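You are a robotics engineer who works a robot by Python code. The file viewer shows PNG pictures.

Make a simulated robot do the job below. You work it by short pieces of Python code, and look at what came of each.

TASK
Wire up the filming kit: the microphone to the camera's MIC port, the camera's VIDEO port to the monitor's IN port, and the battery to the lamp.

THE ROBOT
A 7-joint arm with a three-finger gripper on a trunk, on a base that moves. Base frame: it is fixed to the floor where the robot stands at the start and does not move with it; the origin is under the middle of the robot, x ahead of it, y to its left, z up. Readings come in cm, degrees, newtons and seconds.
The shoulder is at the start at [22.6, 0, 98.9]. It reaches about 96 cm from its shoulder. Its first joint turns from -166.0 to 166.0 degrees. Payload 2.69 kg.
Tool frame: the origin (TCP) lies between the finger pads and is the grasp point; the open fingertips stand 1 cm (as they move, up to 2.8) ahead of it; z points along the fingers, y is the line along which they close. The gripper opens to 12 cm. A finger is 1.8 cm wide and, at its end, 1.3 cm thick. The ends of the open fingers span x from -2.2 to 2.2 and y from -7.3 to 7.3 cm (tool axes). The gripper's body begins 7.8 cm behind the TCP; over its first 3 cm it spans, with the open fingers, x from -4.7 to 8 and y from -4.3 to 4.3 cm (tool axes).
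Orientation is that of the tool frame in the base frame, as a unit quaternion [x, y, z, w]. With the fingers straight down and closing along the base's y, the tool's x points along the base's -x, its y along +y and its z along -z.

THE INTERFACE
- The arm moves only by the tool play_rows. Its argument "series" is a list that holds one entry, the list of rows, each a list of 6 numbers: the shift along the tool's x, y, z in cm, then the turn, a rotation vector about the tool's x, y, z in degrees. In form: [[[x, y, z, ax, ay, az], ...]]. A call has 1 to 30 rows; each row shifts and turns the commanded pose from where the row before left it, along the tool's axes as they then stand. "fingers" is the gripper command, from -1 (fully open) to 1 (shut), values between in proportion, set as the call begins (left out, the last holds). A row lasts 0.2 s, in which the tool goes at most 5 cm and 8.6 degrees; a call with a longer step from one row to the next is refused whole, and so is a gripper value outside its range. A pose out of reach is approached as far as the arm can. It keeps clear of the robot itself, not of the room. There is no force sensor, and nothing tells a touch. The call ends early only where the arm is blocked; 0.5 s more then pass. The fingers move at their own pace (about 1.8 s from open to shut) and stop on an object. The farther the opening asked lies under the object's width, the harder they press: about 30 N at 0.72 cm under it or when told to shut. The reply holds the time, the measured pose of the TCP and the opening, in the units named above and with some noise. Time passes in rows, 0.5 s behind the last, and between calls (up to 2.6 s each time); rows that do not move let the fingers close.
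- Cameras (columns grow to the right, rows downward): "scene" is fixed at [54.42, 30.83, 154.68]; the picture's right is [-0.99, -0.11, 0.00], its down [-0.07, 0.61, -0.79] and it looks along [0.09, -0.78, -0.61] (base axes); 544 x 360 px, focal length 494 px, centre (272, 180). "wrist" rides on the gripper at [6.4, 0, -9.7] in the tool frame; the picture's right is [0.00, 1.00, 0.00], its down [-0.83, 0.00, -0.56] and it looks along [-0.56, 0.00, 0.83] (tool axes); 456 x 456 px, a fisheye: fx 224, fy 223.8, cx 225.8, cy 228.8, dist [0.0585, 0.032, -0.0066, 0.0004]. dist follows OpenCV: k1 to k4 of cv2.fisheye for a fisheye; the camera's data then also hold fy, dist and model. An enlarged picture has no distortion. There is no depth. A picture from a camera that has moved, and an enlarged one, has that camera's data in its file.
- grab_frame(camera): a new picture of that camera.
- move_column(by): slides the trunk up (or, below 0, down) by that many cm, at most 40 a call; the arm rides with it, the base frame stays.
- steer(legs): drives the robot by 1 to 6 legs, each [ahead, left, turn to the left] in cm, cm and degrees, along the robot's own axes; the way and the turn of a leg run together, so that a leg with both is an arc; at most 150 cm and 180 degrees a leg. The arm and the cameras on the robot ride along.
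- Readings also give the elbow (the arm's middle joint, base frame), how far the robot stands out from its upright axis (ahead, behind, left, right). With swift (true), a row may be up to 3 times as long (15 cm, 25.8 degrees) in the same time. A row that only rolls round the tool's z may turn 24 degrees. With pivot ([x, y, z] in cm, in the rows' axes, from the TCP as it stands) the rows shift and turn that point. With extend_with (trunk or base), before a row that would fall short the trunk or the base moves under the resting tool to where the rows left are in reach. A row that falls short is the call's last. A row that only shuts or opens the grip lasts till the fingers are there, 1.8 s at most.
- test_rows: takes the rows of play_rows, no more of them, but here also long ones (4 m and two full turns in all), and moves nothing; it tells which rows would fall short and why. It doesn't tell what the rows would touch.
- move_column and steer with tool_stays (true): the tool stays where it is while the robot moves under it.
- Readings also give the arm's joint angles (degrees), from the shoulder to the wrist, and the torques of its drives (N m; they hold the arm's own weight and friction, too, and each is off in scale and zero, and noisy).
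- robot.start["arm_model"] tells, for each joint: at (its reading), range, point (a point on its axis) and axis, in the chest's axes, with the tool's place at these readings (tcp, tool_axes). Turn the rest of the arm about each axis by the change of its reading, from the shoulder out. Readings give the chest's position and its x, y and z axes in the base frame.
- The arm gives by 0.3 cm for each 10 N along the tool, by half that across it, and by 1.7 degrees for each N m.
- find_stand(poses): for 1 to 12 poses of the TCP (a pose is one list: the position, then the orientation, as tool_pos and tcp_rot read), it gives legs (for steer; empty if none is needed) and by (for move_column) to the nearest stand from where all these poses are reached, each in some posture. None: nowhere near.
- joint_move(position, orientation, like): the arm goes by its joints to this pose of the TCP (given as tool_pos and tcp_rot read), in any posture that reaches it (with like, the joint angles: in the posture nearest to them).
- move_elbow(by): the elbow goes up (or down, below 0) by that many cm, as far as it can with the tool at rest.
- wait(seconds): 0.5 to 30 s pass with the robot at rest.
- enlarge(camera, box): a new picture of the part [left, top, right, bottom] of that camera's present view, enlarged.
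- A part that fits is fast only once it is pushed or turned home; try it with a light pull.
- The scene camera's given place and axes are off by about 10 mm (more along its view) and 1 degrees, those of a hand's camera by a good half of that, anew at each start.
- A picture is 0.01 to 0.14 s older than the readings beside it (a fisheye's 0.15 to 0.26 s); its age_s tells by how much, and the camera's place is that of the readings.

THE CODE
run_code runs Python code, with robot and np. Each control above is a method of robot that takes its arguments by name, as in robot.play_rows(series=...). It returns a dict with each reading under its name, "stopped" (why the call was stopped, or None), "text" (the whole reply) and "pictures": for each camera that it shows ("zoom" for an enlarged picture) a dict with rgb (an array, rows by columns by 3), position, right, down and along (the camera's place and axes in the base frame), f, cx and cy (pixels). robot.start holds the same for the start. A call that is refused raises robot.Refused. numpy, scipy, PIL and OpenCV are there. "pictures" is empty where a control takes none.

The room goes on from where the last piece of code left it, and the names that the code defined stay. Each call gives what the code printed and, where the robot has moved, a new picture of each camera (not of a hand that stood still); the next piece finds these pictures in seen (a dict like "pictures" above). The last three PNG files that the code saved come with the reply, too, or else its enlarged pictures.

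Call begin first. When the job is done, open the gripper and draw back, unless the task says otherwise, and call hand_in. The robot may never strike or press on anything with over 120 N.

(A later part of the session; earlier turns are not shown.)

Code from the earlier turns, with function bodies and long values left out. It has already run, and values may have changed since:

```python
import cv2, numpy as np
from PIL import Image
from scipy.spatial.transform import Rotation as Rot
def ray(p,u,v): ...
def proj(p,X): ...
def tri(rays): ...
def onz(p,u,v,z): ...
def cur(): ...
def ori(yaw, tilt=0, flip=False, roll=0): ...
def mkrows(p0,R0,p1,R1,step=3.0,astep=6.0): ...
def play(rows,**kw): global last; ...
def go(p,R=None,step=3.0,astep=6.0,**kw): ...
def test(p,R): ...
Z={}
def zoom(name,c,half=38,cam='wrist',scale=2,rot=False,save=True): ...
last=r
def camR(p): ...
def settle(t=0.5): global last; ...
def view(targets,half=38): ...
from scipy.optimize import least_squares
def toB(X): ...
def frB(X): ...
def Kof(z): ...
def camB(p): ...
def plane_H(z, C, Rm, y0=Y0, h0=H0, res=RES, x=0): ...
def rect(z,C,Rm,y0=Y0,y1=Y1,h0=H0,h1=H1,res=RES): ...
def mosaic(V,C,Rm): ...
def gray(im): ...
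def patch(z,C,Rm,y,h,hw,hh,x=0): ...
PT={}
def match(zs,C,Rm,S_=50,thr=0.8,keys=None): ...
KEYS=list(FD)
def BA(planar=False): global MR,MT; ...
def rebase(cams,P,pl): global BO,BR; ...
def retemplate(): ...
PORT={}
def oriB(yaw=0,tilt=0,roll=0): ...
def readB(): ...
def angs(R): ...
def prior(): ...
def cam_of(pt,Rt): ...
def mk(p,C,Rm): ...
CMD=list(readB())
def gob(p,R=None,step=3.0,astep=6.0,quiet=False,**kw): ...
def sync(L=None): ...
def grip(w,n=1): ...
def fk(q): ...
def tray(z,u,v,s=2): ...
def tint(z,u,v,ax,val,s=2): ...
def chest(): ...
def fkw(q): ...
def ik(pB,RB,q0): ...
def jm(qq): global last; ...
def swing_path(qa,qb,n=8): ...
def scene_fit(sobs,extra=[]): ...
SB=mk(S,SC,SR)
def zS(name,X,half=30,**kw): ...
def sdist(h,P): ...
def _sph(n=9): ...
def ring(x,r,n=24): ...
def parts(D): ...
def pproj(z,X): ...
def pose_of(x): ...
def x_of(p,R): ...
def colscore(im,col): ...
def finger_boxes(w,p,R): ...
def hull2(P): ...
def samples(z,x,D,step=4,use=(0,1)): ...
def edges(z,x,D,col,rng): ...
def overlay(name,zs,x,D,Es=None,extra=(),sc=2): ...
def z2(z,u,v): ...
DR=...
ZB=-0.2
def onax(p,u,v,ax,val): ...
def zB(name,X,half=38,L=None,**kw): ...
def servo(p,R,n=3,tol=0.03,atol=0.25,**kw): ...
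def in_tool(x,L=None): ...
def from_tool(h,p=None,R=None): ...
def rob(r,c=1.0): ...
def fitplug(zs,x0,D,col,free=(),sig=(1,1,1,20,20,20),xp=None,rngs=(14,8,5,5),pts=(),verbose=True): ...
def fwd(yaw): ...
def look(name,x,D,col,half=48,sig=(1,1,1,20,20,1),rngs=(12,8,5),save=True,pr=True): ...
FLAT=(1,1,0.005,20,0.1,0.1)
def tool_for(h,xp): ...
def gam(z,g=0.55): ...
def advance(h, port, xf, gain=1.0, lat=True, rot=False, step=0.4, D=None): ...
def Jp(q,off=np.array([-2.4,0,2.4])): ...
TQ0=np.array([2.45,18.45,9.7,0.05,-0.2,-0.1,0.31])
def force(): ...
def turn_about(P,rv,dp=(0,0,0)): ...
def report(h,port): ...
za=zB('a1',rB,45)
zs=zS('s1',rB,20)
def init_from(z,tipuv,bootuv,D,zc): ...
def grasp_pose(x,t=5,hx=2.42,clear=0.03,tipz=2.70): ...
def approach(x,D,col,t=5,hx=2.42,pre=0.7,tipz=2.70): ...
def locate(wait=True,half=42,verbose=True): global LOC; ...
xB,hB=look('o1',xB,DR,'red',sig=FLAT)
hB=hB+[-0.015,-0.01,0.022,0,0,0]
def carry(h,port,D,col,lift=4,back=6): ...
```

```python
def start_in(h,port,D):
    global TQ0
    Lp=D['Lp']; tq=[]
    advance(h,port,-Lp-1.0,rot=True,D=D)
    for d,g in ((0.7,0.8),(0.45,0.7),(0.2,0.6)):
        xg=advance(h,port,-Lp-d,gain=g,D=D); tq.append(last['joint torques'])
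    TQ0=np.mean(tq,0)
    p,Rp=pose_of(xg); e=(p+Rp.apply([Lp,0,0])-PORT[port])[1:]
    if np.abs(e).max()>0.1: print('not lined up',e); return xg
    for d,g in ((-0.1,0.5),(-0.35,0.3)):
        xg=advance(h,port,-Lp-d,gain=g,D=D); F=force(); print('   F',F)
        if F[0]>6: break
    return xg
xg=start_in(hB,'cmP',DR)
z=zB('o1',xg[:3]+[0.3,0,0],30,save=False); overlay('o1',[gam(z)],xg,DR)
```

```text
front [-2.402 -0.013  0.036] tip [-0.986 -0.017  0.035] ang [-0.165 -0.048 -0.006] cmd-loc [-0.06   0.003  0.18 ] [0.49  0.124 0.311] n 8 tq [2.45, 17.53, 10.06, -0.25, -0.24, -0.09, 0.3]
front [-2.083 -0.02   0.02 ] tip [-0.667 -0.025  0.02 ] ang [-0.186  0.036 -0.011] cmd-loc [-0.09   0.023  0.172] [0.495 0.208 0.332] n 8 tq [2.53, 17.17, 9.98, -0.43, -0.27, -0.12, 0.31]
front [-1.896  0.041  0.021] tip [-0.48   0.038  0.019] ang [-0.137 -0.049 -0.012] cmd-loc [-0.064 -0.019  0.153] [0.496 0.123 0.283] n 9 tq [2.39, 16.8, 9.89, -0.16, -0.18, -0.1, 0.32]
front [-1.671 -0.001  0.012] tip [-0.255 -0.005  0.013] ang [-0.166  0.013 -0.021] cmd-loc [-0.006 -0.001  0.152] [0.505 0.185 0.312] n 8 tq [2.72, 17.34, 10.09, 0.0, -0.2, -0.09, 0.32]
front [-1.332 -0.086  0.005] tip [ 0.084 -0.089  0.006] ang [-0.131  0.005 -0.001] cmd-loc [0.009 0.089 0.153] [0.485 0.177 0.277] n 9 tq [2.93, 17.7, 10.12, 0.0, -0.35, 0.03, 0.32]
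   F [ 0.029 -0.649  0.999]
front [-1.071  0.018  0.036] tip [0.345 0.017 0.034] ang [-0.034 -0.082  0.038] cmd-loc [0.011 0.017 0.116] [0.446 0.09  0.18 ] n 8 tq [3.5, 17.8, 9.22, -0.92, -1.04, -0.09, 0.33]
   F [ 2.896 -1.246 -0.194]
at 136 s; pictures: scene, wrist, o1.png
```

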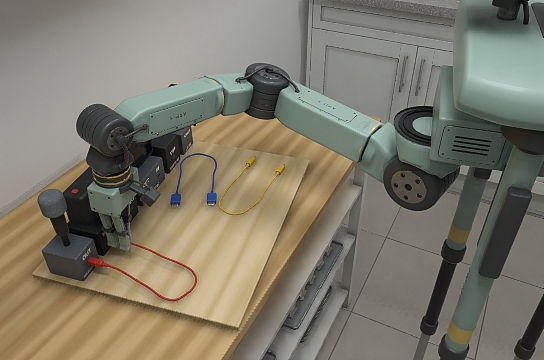

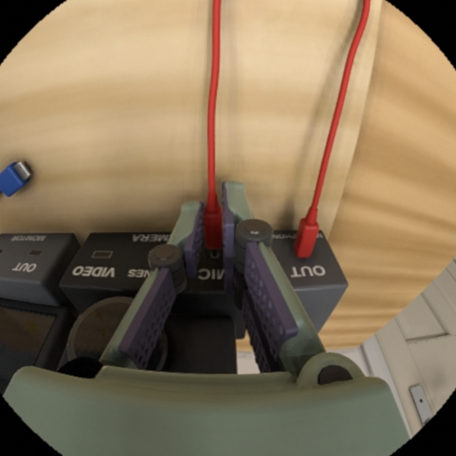

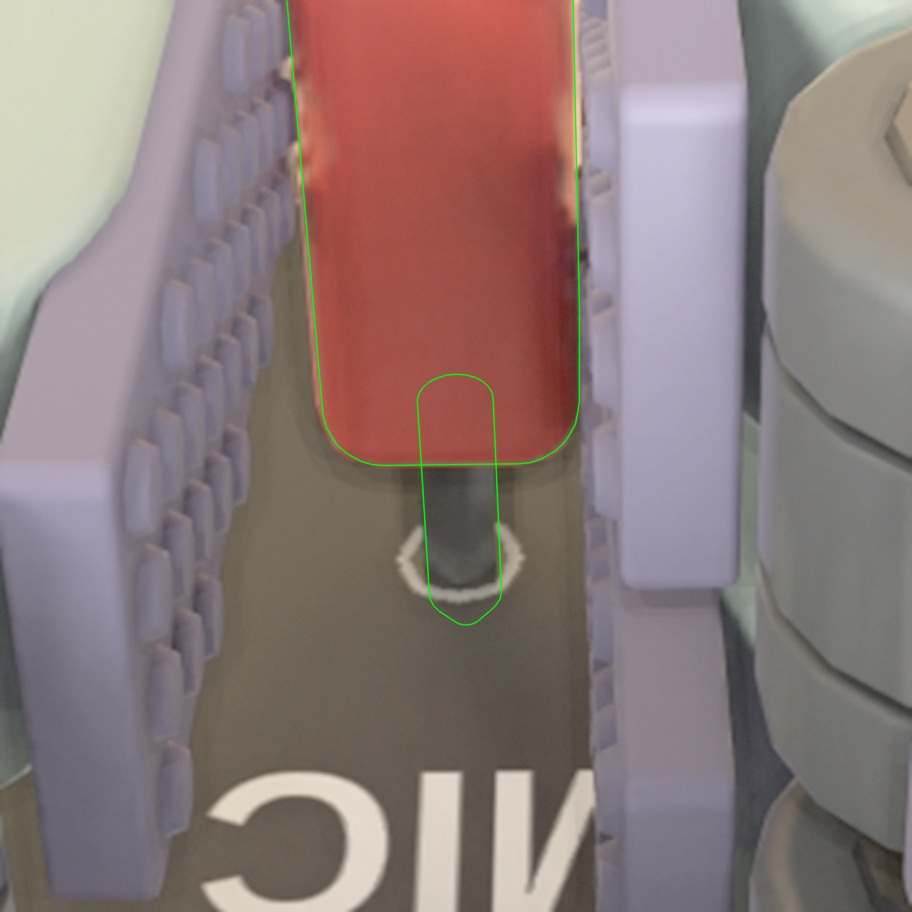

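```python
def push_home(h,port,fmax=22,n=14,xstop=-0.04):
    xg=from_tool(h); hist=[]; turned=0
    for i in range(n):
        rv=[0,xg[4]*0.8 if xg[4]<-0.3 else 0,0]; turned+=rv[1]
        turn_about(xg[:3],rv,[0.2 if xg[0]<-0.25 else 0.12,0,0]); xg,F=report(h,port); hist.append(xg[0])
        if F[0]>fmax: print('force cap');break
        if xg[0]>xstop and len(hist)>2 and hist[-1]-hist[-3]<0.03: print('hard stop');break
    push_home.turned=turned
    return xg
xg=push_home(hB,'cmP')
z=zB('o1',xg[:3]+[-0.6,0,0],40,save=False); overlay('o1',[gam(z)],xg,DR)
```

```text
front [-0.864  0.021  0.036] ang [-0.06  -0.185  0.016] cmd-loc [-0.001  0.012  0.112] F [ 3.458 -1.242  0.266] n 8 w 1.21
front [-0.704  0.028  0.038] ang [-0.142 -0.21  -0.046] cmd-loc [ 0.039 -0.     0.109] F [ 4.014 -0.199 -0.091] n 8 w 1.21
front [-0.636  0.031  0.043] ang [-0.203 -0.328 -0.12 ] cmd-loc [ 0.166 -0.009  0.098] F [ 5.994  0.926 -0.098] n 8 w 1.21
front [-0.52   0.03   0.044] ang [-0.139 -0.509 -0.135] cmd-loc [ 0.233 -0.005  0.078] F [10.399  1.225  0.577] n 8 w 1.21
front [-0.445  0.028  0.036] ang [-0.074 -0.03   0.027] cmd-loc [0.361 0.005 0.089] F [13.035  1.41  -0.981] n 8 w 1.21
front [-0.07   0.023  0.03 ] ang [-0.053  0.121  0.104] cmd-loc [0.192 0.014 0.102] F [10.218 -0.072 -0.923] n 9 w 1.21
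front [-0.033  0.021  0.035] ang [-0.042 -0.163  0.053] cmd-loc [0.263 0.015 0.084] F [13.173  0.944  0.623] n 10 w 1.21
front [-0.031  0.023  0.036] ang [-0.056 -0.248 -0.029] cmd-loc [0.379 0.009 0.08 ] F [17.537  2.754 -1.699] n 10 w 1.21
front [-0.031  0.023  0.039] ang [-0.053 -0.313 -0.026] cmd-loc [0.496 0.009 0.073] F [17.687  2.647 -1.893] n 10 w 1.21
hard stop
at 145 s; pictures: scene, wrist, o1.png
```

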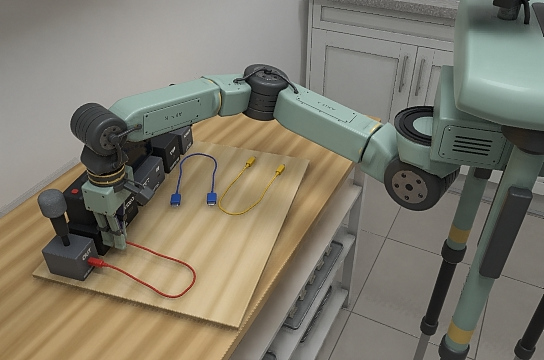

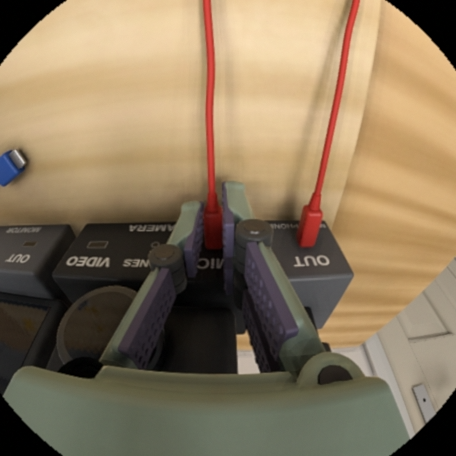

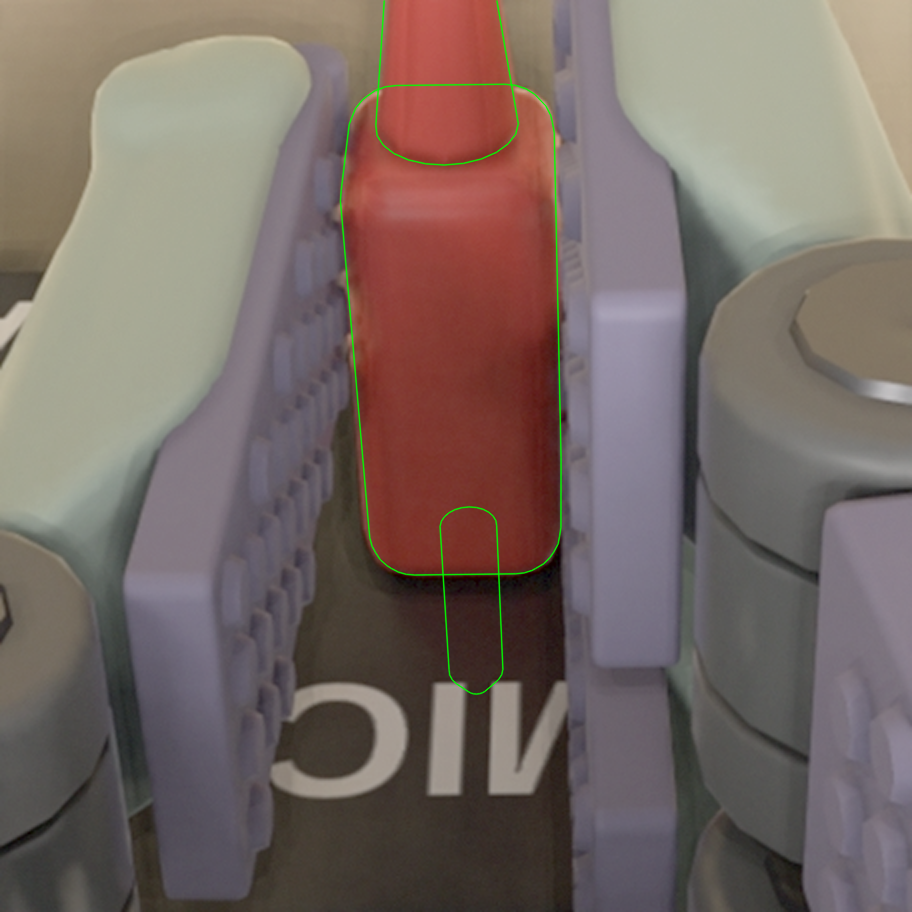

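```python
def pull_release(h,port,D,col,up=4):
    xg=from_tool(h); x0=xg[0]
    d=CMD[0][0]-LOC['p'][0]
    turn_about(xg[:3],[0,-push_home.turned,0],[-d-0.1,0,0]); xg,F=report(h,port); n=0
    for i in range(3):
        if F[0]<-2.0 or xg[0]<x0-0.04: break
        gob(CMD[0]+[-0.08,0,0],quiet=True); n+=1; xg,F=report(h,port)
    print('moved under pull',xg[0]-x0)
    gob(CMD[0]+[0.08*n+0.14,0,0],quiet=True); xg,F=report(h,port)
    if xg[0]<x0-0.04: print('came loose'); return
    grip(D['W']+1.0)
    gob(CMD[0]+[-0.5,0,0.3],step=0.5,quiet=True)
    gob(CMD[0]+[-1.5,0,up],step=1.0,quiet=True); locate()
    x,h=look('o1',np.r_[PORT[port],0,0,0],D,col,sig=(1,1,0.005,20,0.3,5))
pull_release(hB,'cmP',DR,'red')
```

```text
front [-0.033  0.019  0.039] ang [ 0.029 -0.186  0.075] cmd-loc [-0.067  0.021  0.109] F [ 0.04  -0.274  1.019] n 10 w 1.21
front [-0.033  0.02   0.034] ang [-0.064  0.012 -0.   ] cmd-loc [-0.14   0.012  0.123] F [-3.906  0.577  1.684] n 10 w 1.21
moved under pull -0.0014670435469890108
front [-0.029  0.025  0.038] ang [-0.069 -0.273 -0.055] cmd-loc [0.065 0.005 0.106] F [2.6   1.518 0.508] n 10 w 1.21
grip 2.154 -> 2.11
LOC [-4.5   19.113  9.253] [-0.075  4.901  0.144] n 11 rms 0.64 corr [-0.014  0.034 -0.067] sd [0.006 0.004 0.006] cmd diff [ 0.015 -0.111 -0.216] [-0.518  0.105 -0.182]
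plug [ 0.022 19.201  2.796 -0.323  0.056  3.839] sd [0.008 0.005 0.005 0.107 0.277 0.57 ] n [117] med 0.45 {}
  in hand [ 3.954  0.078 -6.82  -0.249 -4.844  3.674]
at 151 s; pictures: scene, wrist, o1.png
```

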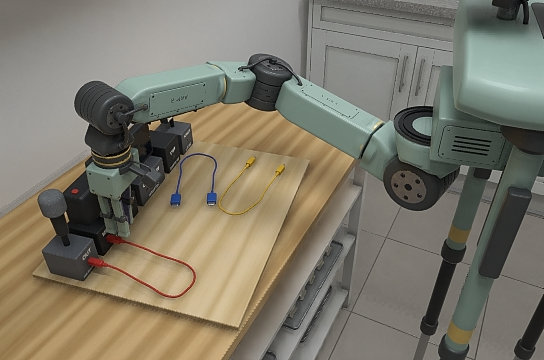

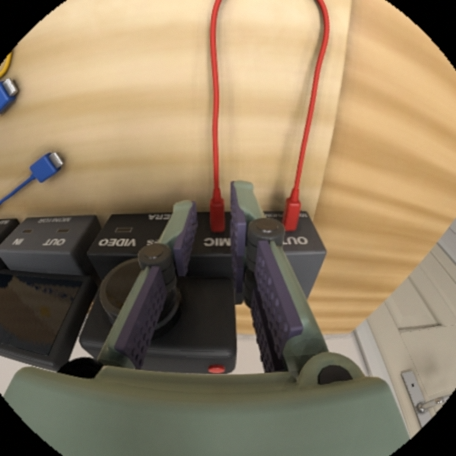

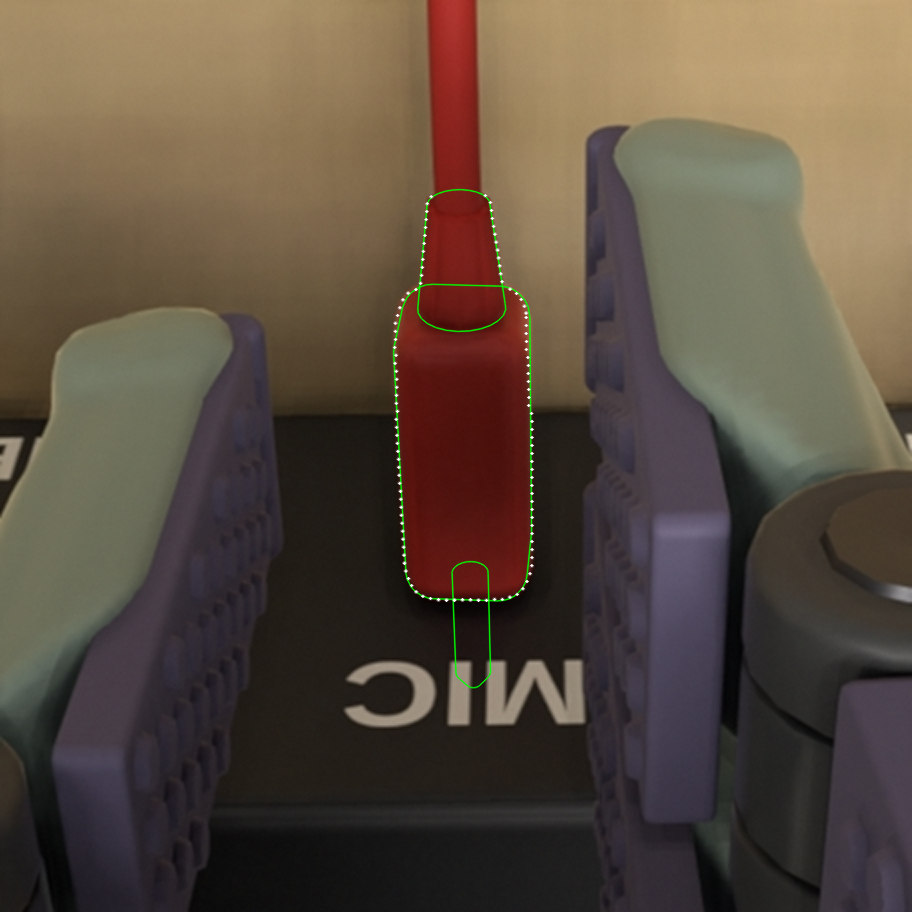

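```python
bA=onz(SB,176,199,0.4); bB=onz(SB,211.5,197,0.4); print(bA,bB)
gob((-10,15,11),oriB(0,3),step=2,quiet=True); grip(6)
BV=[];BVA=[]
for p,R in [(bB*[1,1,0]+[-1,0,8],oriB(0,0)),(bB*[1,1,0]+[0,5,8],oriB(-90,0))]:
    gob(p,R,step=2); locate(); BV.append(zB('b%d'%len(BV),bB+[0,0.3,0],45)); BVA.append(zB('ba%d'%len(BVA),bA+[0,0.3,0],45,save=len(BVA)==1))
zsB=zS('s1',bB,20,save=False)
```

```text
[-6.046  1.804  0.4  ] [-13.391  -1.13    0.4  ]
grip 6 -> 6.05
at [-14.463  -1.08    8.023] err [-0.072  0.051  0.023] rot err [-0.321 -0.261 -0.306] w 6.05 q [58.3, 103.5, -73.6, 114.0, -71.1, 99.1, -119.8]
LOC [-14.475  -1.069   7.984] [-0.201  0.292 -0.399] n 19 rms 0.42 corr [ 0.005 -0.004  0.011] sd [0.005 0.004 0.013] cmd diff [-0.084  0.062 -0.016] [-0.4   -0.291 -0.2  ]
at [-13.36    3.906   7.983] err [ 0.031  0.037 -0.017] rot err [-0.484 -0.046 -0.131] w 6.05 q [51.9, 110.8, -79.2, 110.9, -66.9, 92.5, -27.5]
LOC [-13.389   3.946   7.949] [-90.004   0.451   0.021] n 10 rms 0.66 corr [ 0.016  0.058 -0.038] sd [0.006 0.009 0.013] cmd diff [ 0.002  0.076 -0.051] [-0.451 -0.021 -0.004]
at 160 s; pictures: scene, wrist, b0.png, b1.png, ba1.png
```

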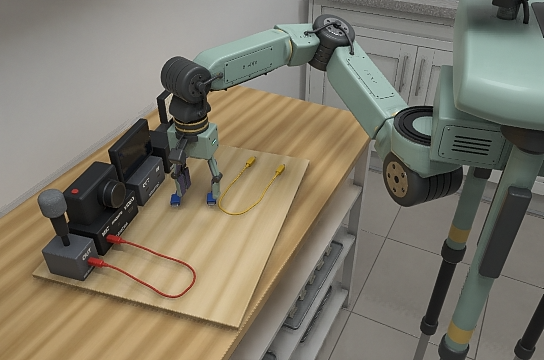

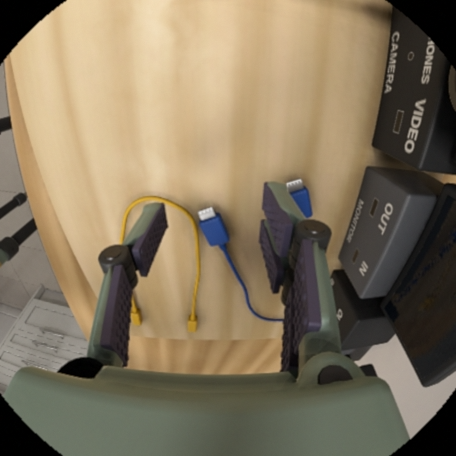

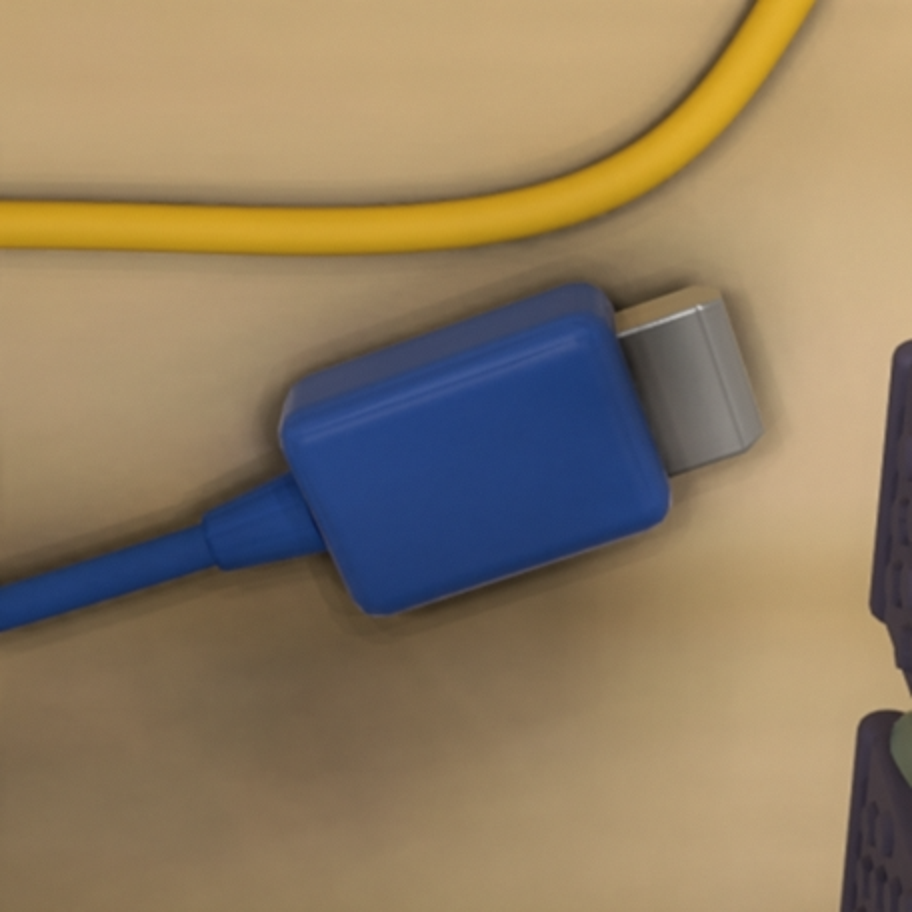

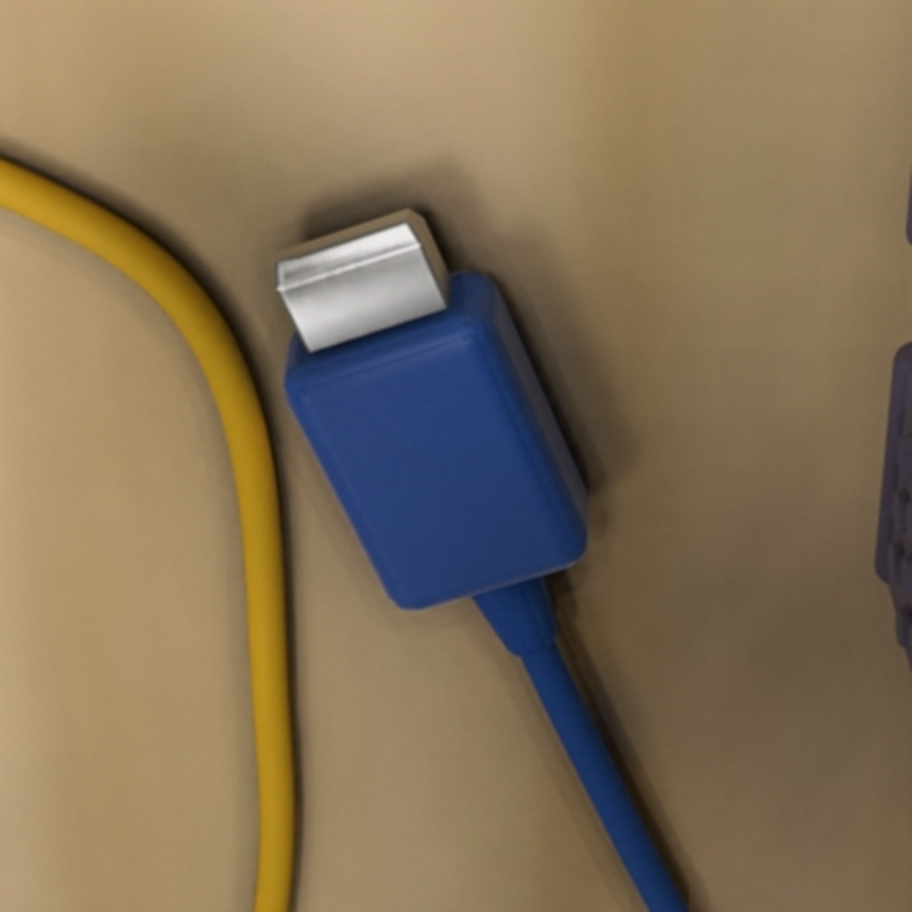

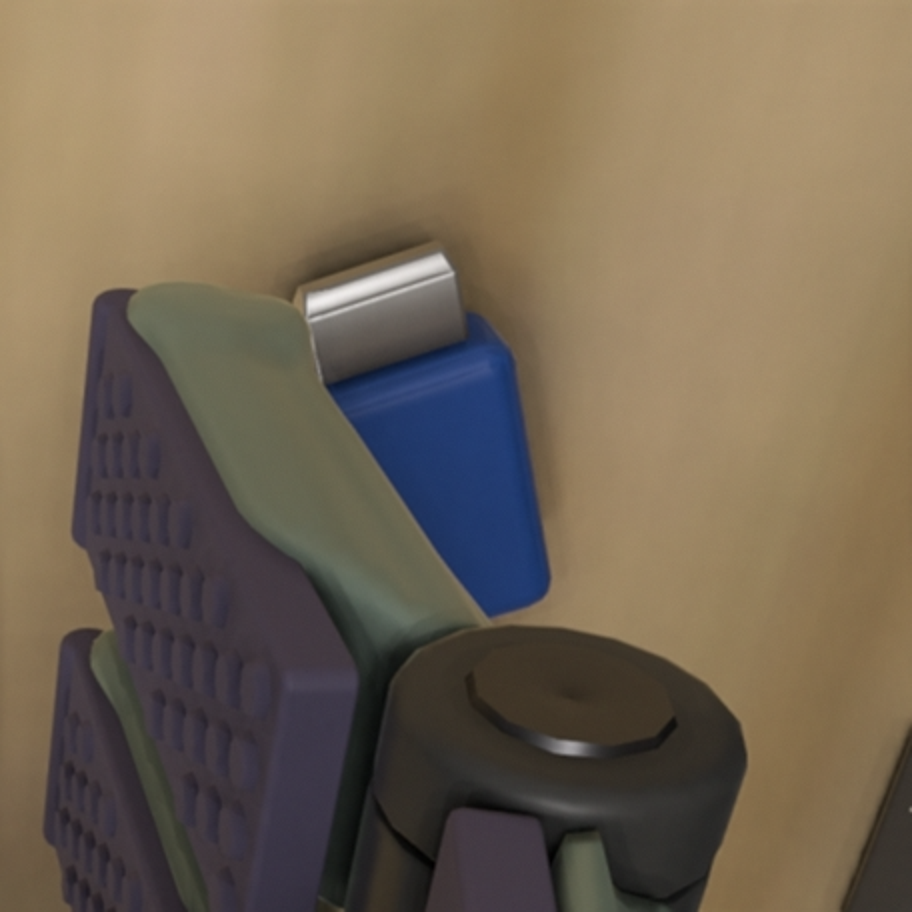

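```python
DB=dict(L=3.0,W=2.0,H=1.1,r=0.25,b1=0.39,b2=0.27,Lb=1.0,pw=1.4,ph=0.45,Lp=0.9,cl=0.15,cr=0.08)
x0=init_from(BV[0],(740,365),(210,543),DB,0.37); print(x0)
bxB,DB=fitplug(BV+[zsB],x0,DB,'blue',free=('L','W','H','r','b1','b2','Lb'),rngs=(20,14,8,5,5))
p,R=pose_of(bxB)
for a,b in [((700,306),(279,289)),((741,450),(420,245)),((719,299),(279,262)),((760,430),(408,223))]:
    X,e=tri([z2(BV[0],*a),z2(BV[1],*b)]); print(R.inv().apply(X-p),e)
for uv in [(100,225),(300,230),(500,215),(620,180),(700,120),(780,15)]:
    X=onz(BV[0],uv[0]/2,uv[1]/2,0.0); print('yellow',X,R.inv().apply(X-p))
x0=init_from(BVA[0],(740,365),(210,543),DB,0.37)
overlay('o1',BV,bxB,DB,fitplug.E)
Image.fromarray(BVA[0]['rgb']).resize((912,912),Image.BICUBIC).save('a1.png')
```

```text
[-14.082   0.709   0.37  109.362   0.      0.   ]
plug [-14.149   0.667   0.512 110.101   0.887  12.144] sd [0.004 0.006 0.009 0.116 0.281 0.567] n [134, 98, 50] med 0.35 {'L': 2.88, 'W': 1.949, 'H': 1.306, 'r': 0.206, 'b1': 0.394, 'b2': 0.274, 'Lb': 1.021}
[ 0.789  0.631 -0.014] [0.023, 0.023]
[ 0.731 -0.69   0.249] [0.006, 0.006]
[ 0.949  0.535 -0.173] [0.016, 0.016]
[ 0.92  -0.666  0.11 ] [0.019, 0.019]
yellow [-15.531  -3.775   0.   ] [-3.705  2.666 -1.039]
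yellow [-15.471  -2.106   0.   ] [-2.158  2.044 -0.93 ]
yellow [-15.58   -0.431   0.   ] [-0.547  1.577 -0.855]
yellow [-15.864   0.565   0.   ] [ 0.485  1.5   -0.855]
yellow [-16.35    1.208   0.   ] [ 1.256  1.727 -0.916]
yellow [-17.17    1.811   0.   ] [ 2.104  2.274 -1.047]
at 160 s; pictures: o1.png, a1.png
```

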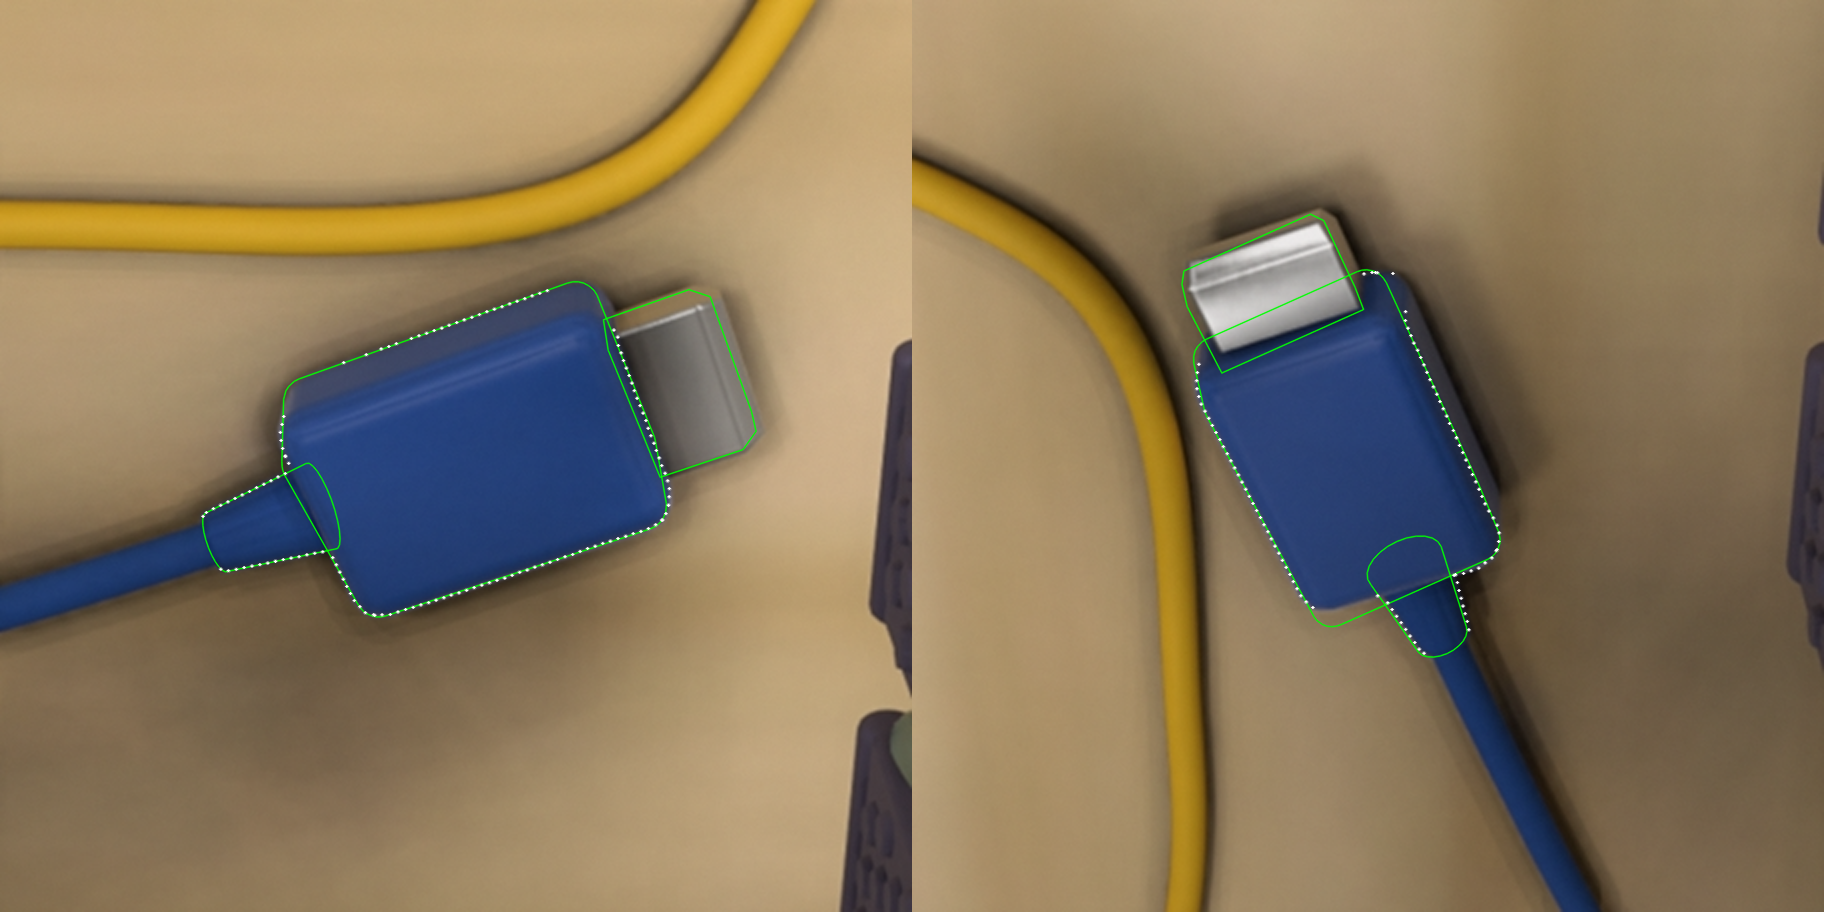

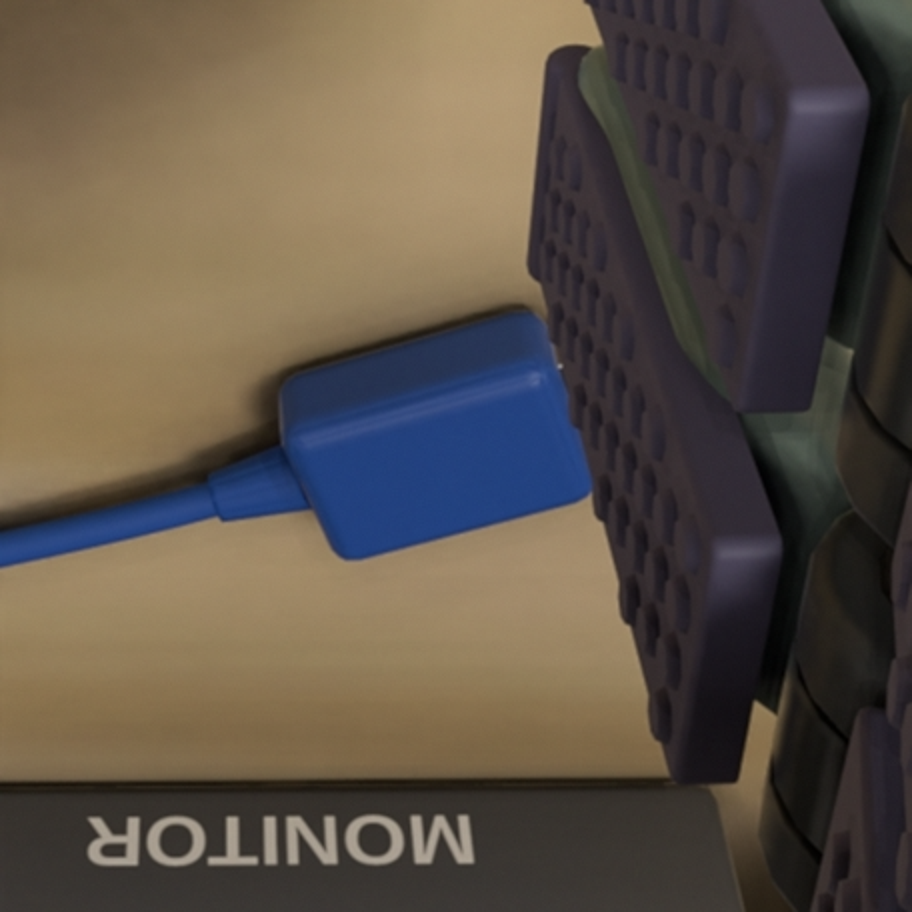

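```python
def colscore(im,col):
    im=im.astype(np.float32); r,g,b=im[...,0],im[...,1],im[...,2]; s=r+g+b+20
    if col=='red': return (r-1.5*g)/s*2
    if col=='blue': return (b-0.5*(r+g)*1.2)/s*2
    if col=='blue2': return np.clip((b-r)/s,-0.16,0.04)*2+0.15
    if col=='blue3': return np.clip((b-r)/s,-0.16,0.0)*2+0.15+np.clip((g-r)/s,0,0.12)*3
    if col=='yellow': return (0.5*(r+g)-1.6*b)/s*2
DB.update(L=3.0,W=2.0,H=1.1,r=0.25)
x0=init_from(BV[0],(740,365),(210,543),DB,0.37)
bxB,DB=fitplug(BV+[zsB],x0,DB,'blue2',free=('L','W','H','r','b1','b2','Lb'),rngs=(14,8,5,5),sig=(1,1,1,20,0.5,0.5))
p,R=pose_of(bxB)
for a,b in [((700,306),(420,245)),((741,450),(279,289)),((719,299),(408,223)),((760,430),(279,262))][:0]: pass
for a,b in [((700,306),(279,289)),((741,450),(420,245)),((719,299),(279,262)),((760,430),(408,223))]:
    X,e=tri([z2(BV[0],*a),z2(BV[1],*b)]); print(R.inv().apply(X-p),e)
overlay('o1',BV,bxB,DB,fitplug.E)
a=onz(BVA[0],213/2,500/2,bxB[2]); b=onz(BVA[0],0,549/2,bxB[2]); print(a,b)
x0=np.r_[a+fwd(108)*(DB['L']+DB['Lb']),108,0,0]
for z in BVA: z['occ']=finger_boxes(6,z['p'],z['R'])
bxA,_=fitplug(BVA,x0,DB,'blue2',sig=(1,1,0.02,20,0.3,0.3),rngs=(20,14,8,5))
overlay('o2',BVA,bxA,DB,fitplug.E)
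```

```text
plug [-14.121   0.719   0.401 109.668  -0.031   0.358] sd [0.003 0.004 0.007 0.074 0.189 0.348] n [155, 115, 52] med 0.21 {'L': 2.951, 'W': 2.066, 'H': 1.203, 'r': 0.265, 'b1': 0.409, 'b2': 0.283, 'Lb': 1.011}
[0.744 0.672 0.239] [0.023, 0.023]
[ 0.696 -0.676  0.225] [0.006, 0.006]
[0.906 0.611 0.066] [0.016, 0.016]
[ 0.886 -0.623  0.097] [0.019, 0.019]
[-5.176 -0.35   0.401] [-4.459 -2.73   0.401]
plug [ -6.597   3.419   0.412 109.98   -0.034   0.266] sd [0.006 0.006 0.009 0.197 0.221 0.275] n [99, 46] med 0.29 {}
at 160 s; pictures: o1.png, o2.png
```

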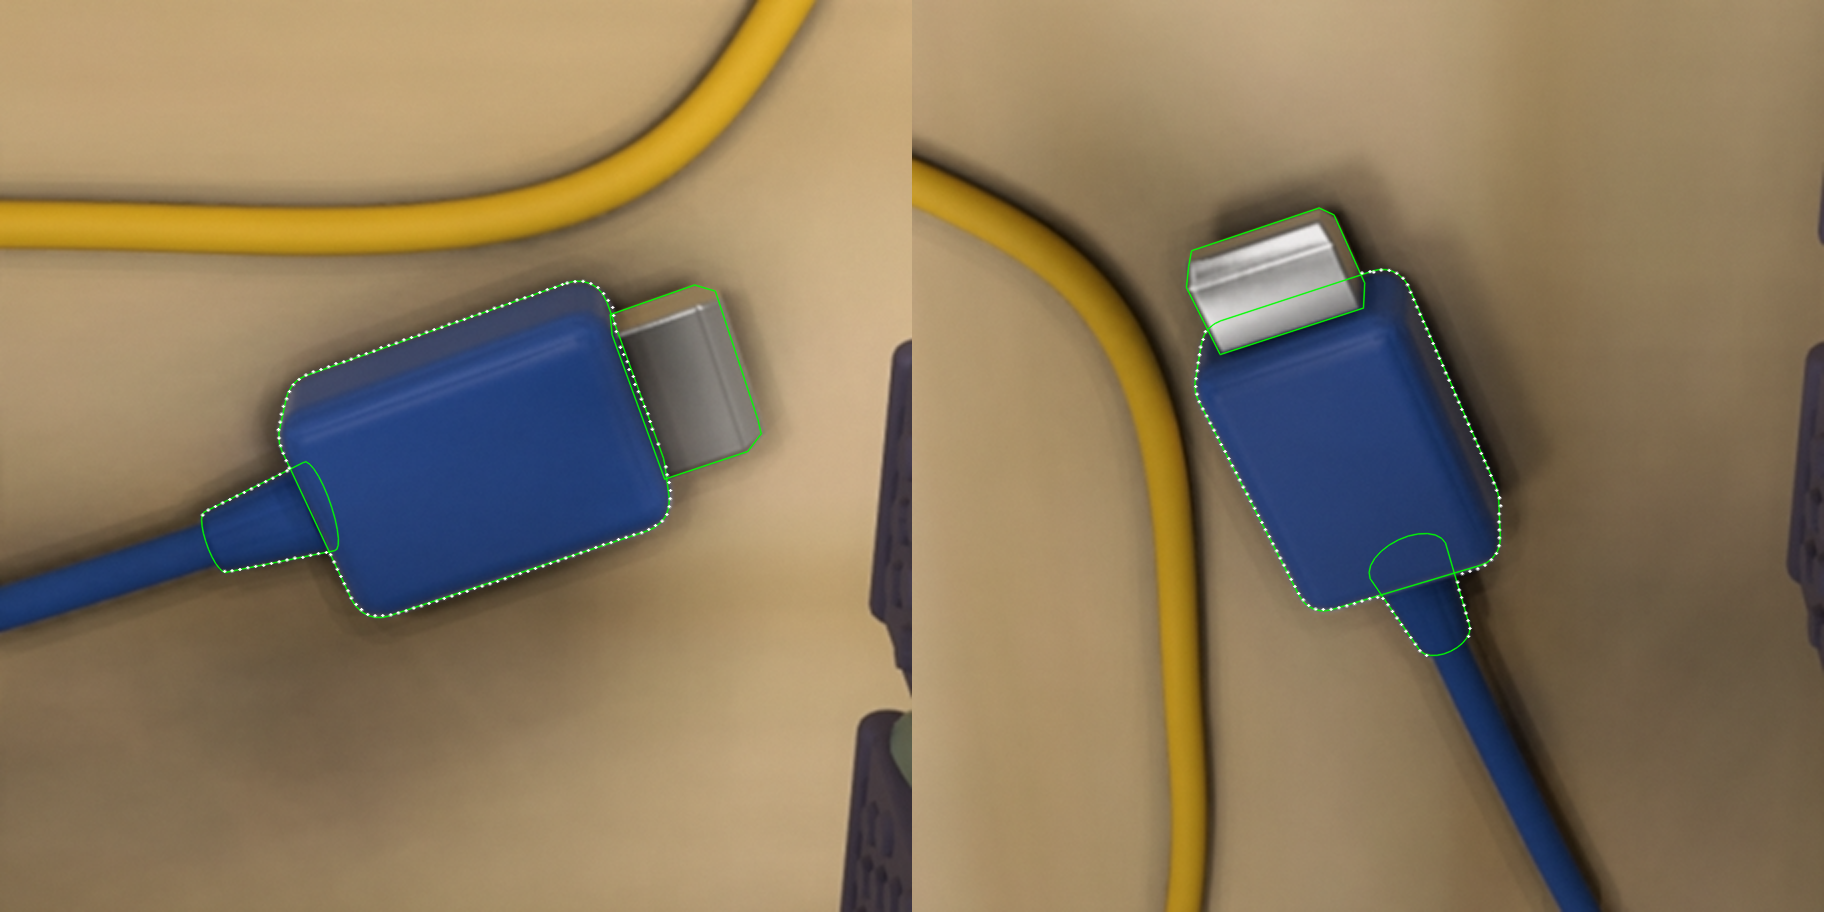

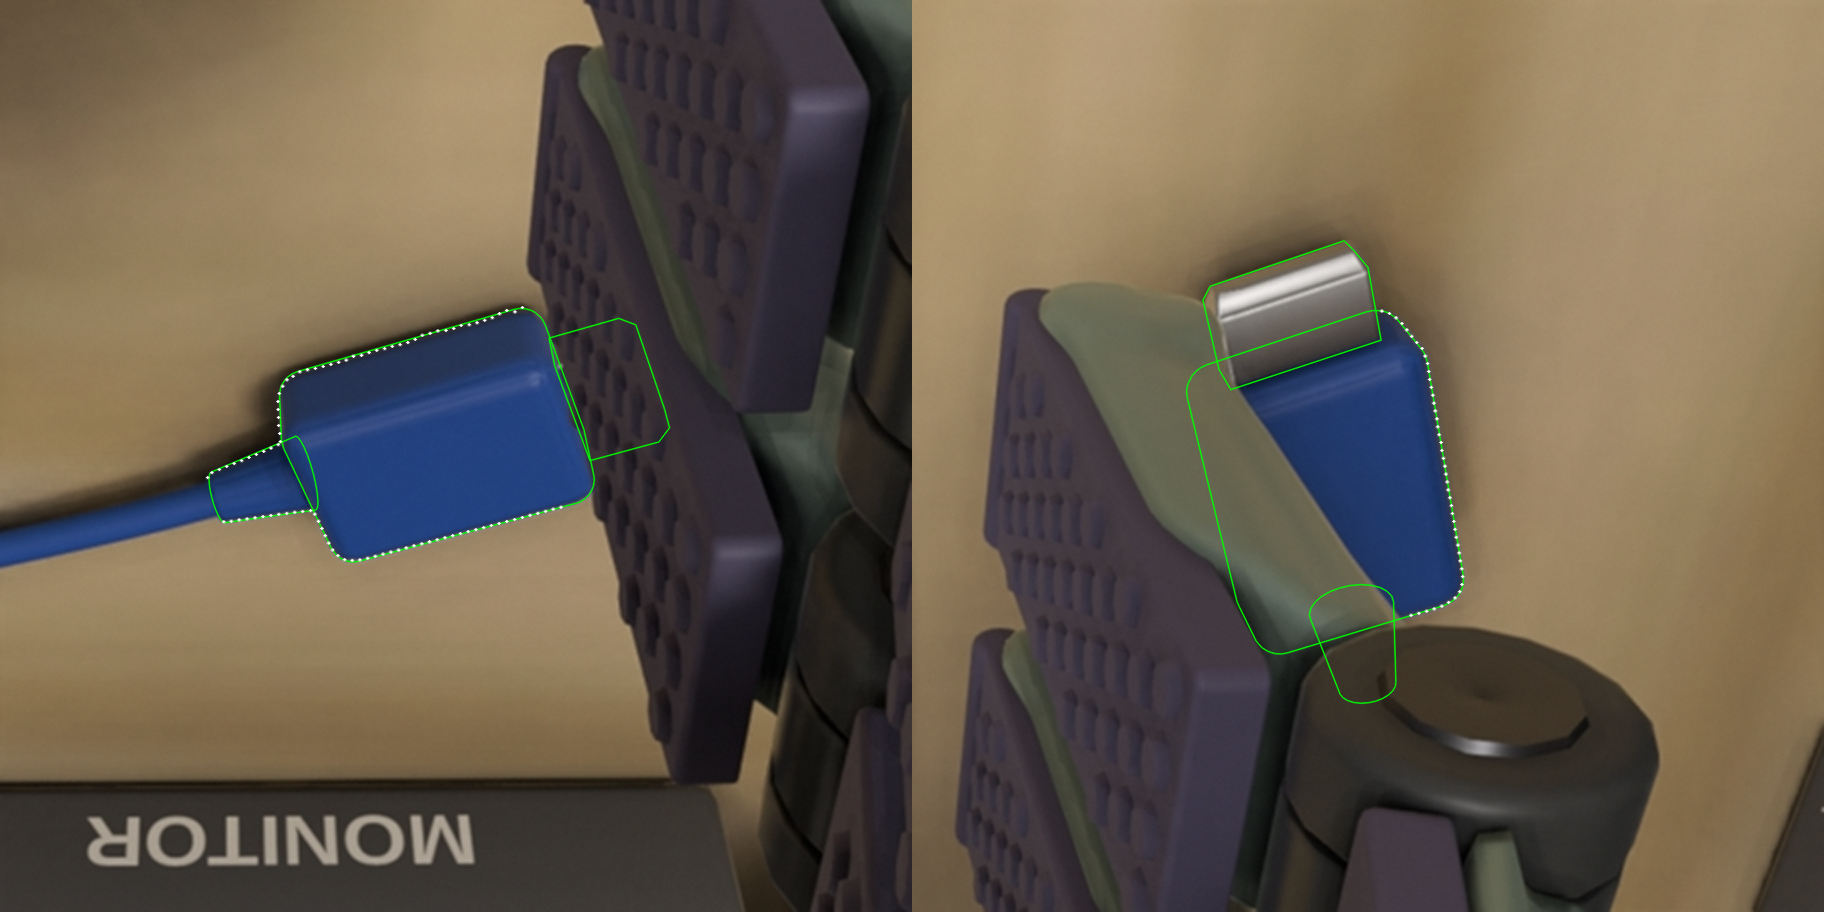

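```python
def top(p,name,xr=(2,-34),yr=(36,-26),z=0.0,s=22):
    xs=np.arange(xr[0],xr[1],-1/s); ys=np.arange(yr[0],yr[1],-1/s); Yg,Xg=np.meshgrid(ys,xs)
    d=np.stack([Xg,Yg,np.full_like(Xg,z)],-1)-p['position']; x,y,zz=d@p['right'],d@p['down'],d@p['along']
    if p.get('model')=='fisheye':
        r=np.hypot(x,y); t=np.arctan2(r,zz); k=p['dist']; td=t*(1+k[0]*t**2+k[1]*t**4+k[2]*t**6+k[3]*t**8)
        u,v=p['cx']+p['f']*td*x/r,p['cy']+p['fy']*td*y/r
    else: u,v=p['cx']+p['f']*x/zz,p['cy']+p['f']*y/zz
    im=cv2.remap(p['rgb'],u.astype(np.float32),v.astype(np.float32),cv2.INTER_CUBIC)
    for X in range(-35,5,5):
        j=int((xr[0]-X)*s); cv2.line(im,(0,j),(im.shape[1],j),(90,90,90),1); cv2.putText(im,str(X),(2,j-2),0,0.5,(255,255,255),1)
    for Y in range(-30,40,5):
        i=int((yr[0]-Y)*s); cv2.line(im,(i,0),(i,im.shape[0]),(90,90,90),1); cv2.putText(im,str(Y),(i+2,12),0,0.5,(255,255,255),1)
    Image.fromarray(im).save(name+'.png')
top(LOC['full'],'t1',xr=(2,-30),yr=(15,-25),s=26)
zl=zB('a1',(-0.3,12,8),40)
```

```text
at 160 s; pictures: t1.png, a1.png
```

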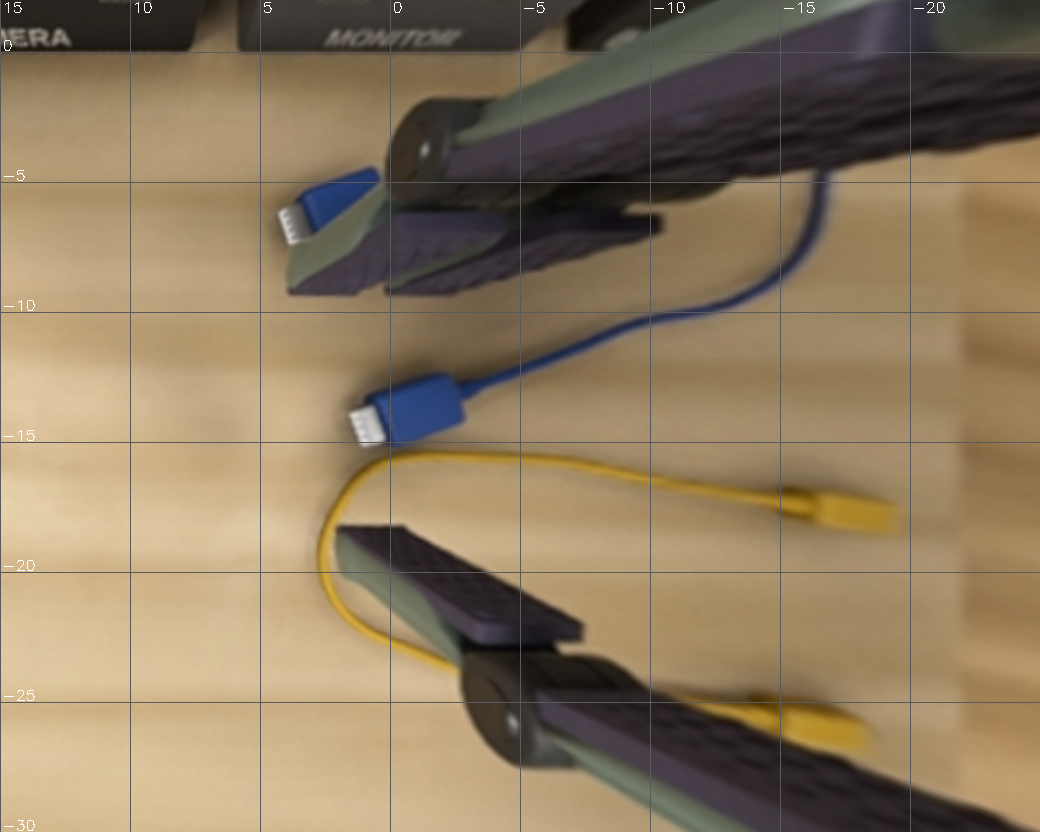

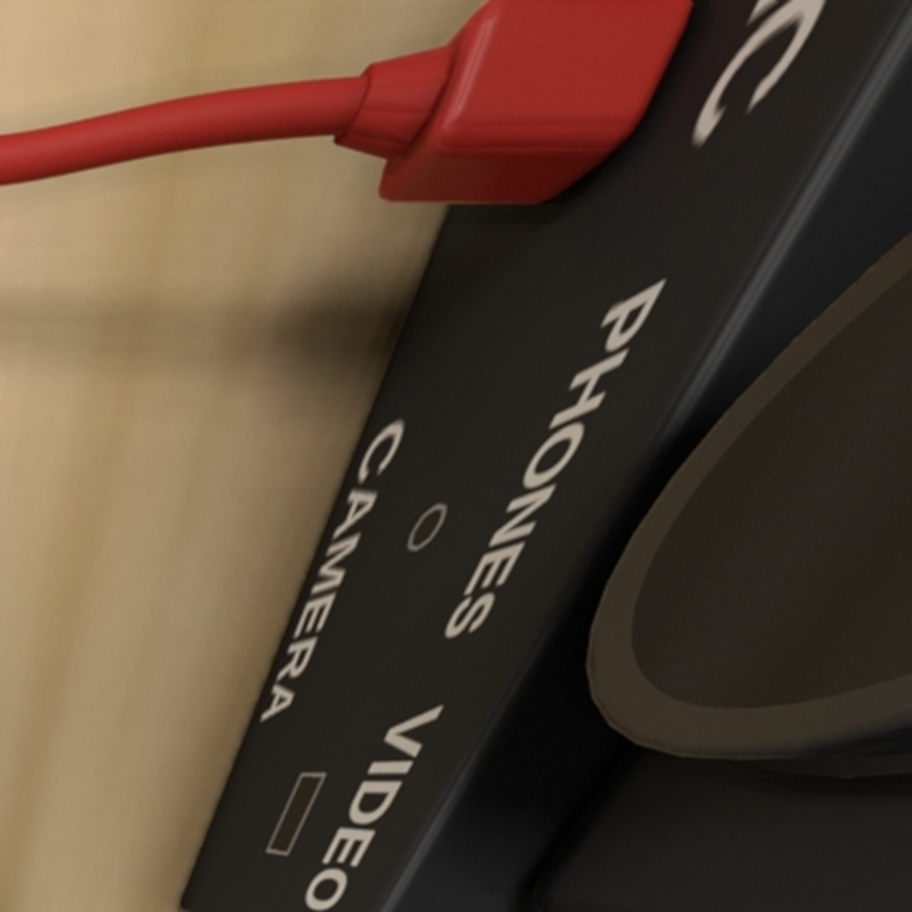

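```python
grip(1.3)
gob((-15.75,-6.3,5),oriB(-92,0),step=2,quiet=True); locate()
servo(np.array([-15.75,-6.3,3.6]),oriB(-92,0),n=2)
zB('a1',(-15.7,-6.3,0),50)
zs=zS('s1',(-0.3,13.5,9.5),18)
```

```text
grip 1.3 -> 1.27
LOC [-15.73   -6.128   5.009] [-91.868   0.273   0.149] n 9 rms 0.58 corr [-0.03   0.12  -0.049] sd [0.007 0.008 0.019] cmd diff [0.02  0.172 0.009] [-0.278 -0.14   0.132]
servo [-15.778  -6.256   3.634] [-91.878  -0.185  -0.002] err [-0.028  0.044  0.034] [ 0.185 -0.004  0.122] n 7 cmd-loc [-0.023 -0.104  0.041]
at 165 s; pictures: scene, wrist, a1.png, s1.png
```

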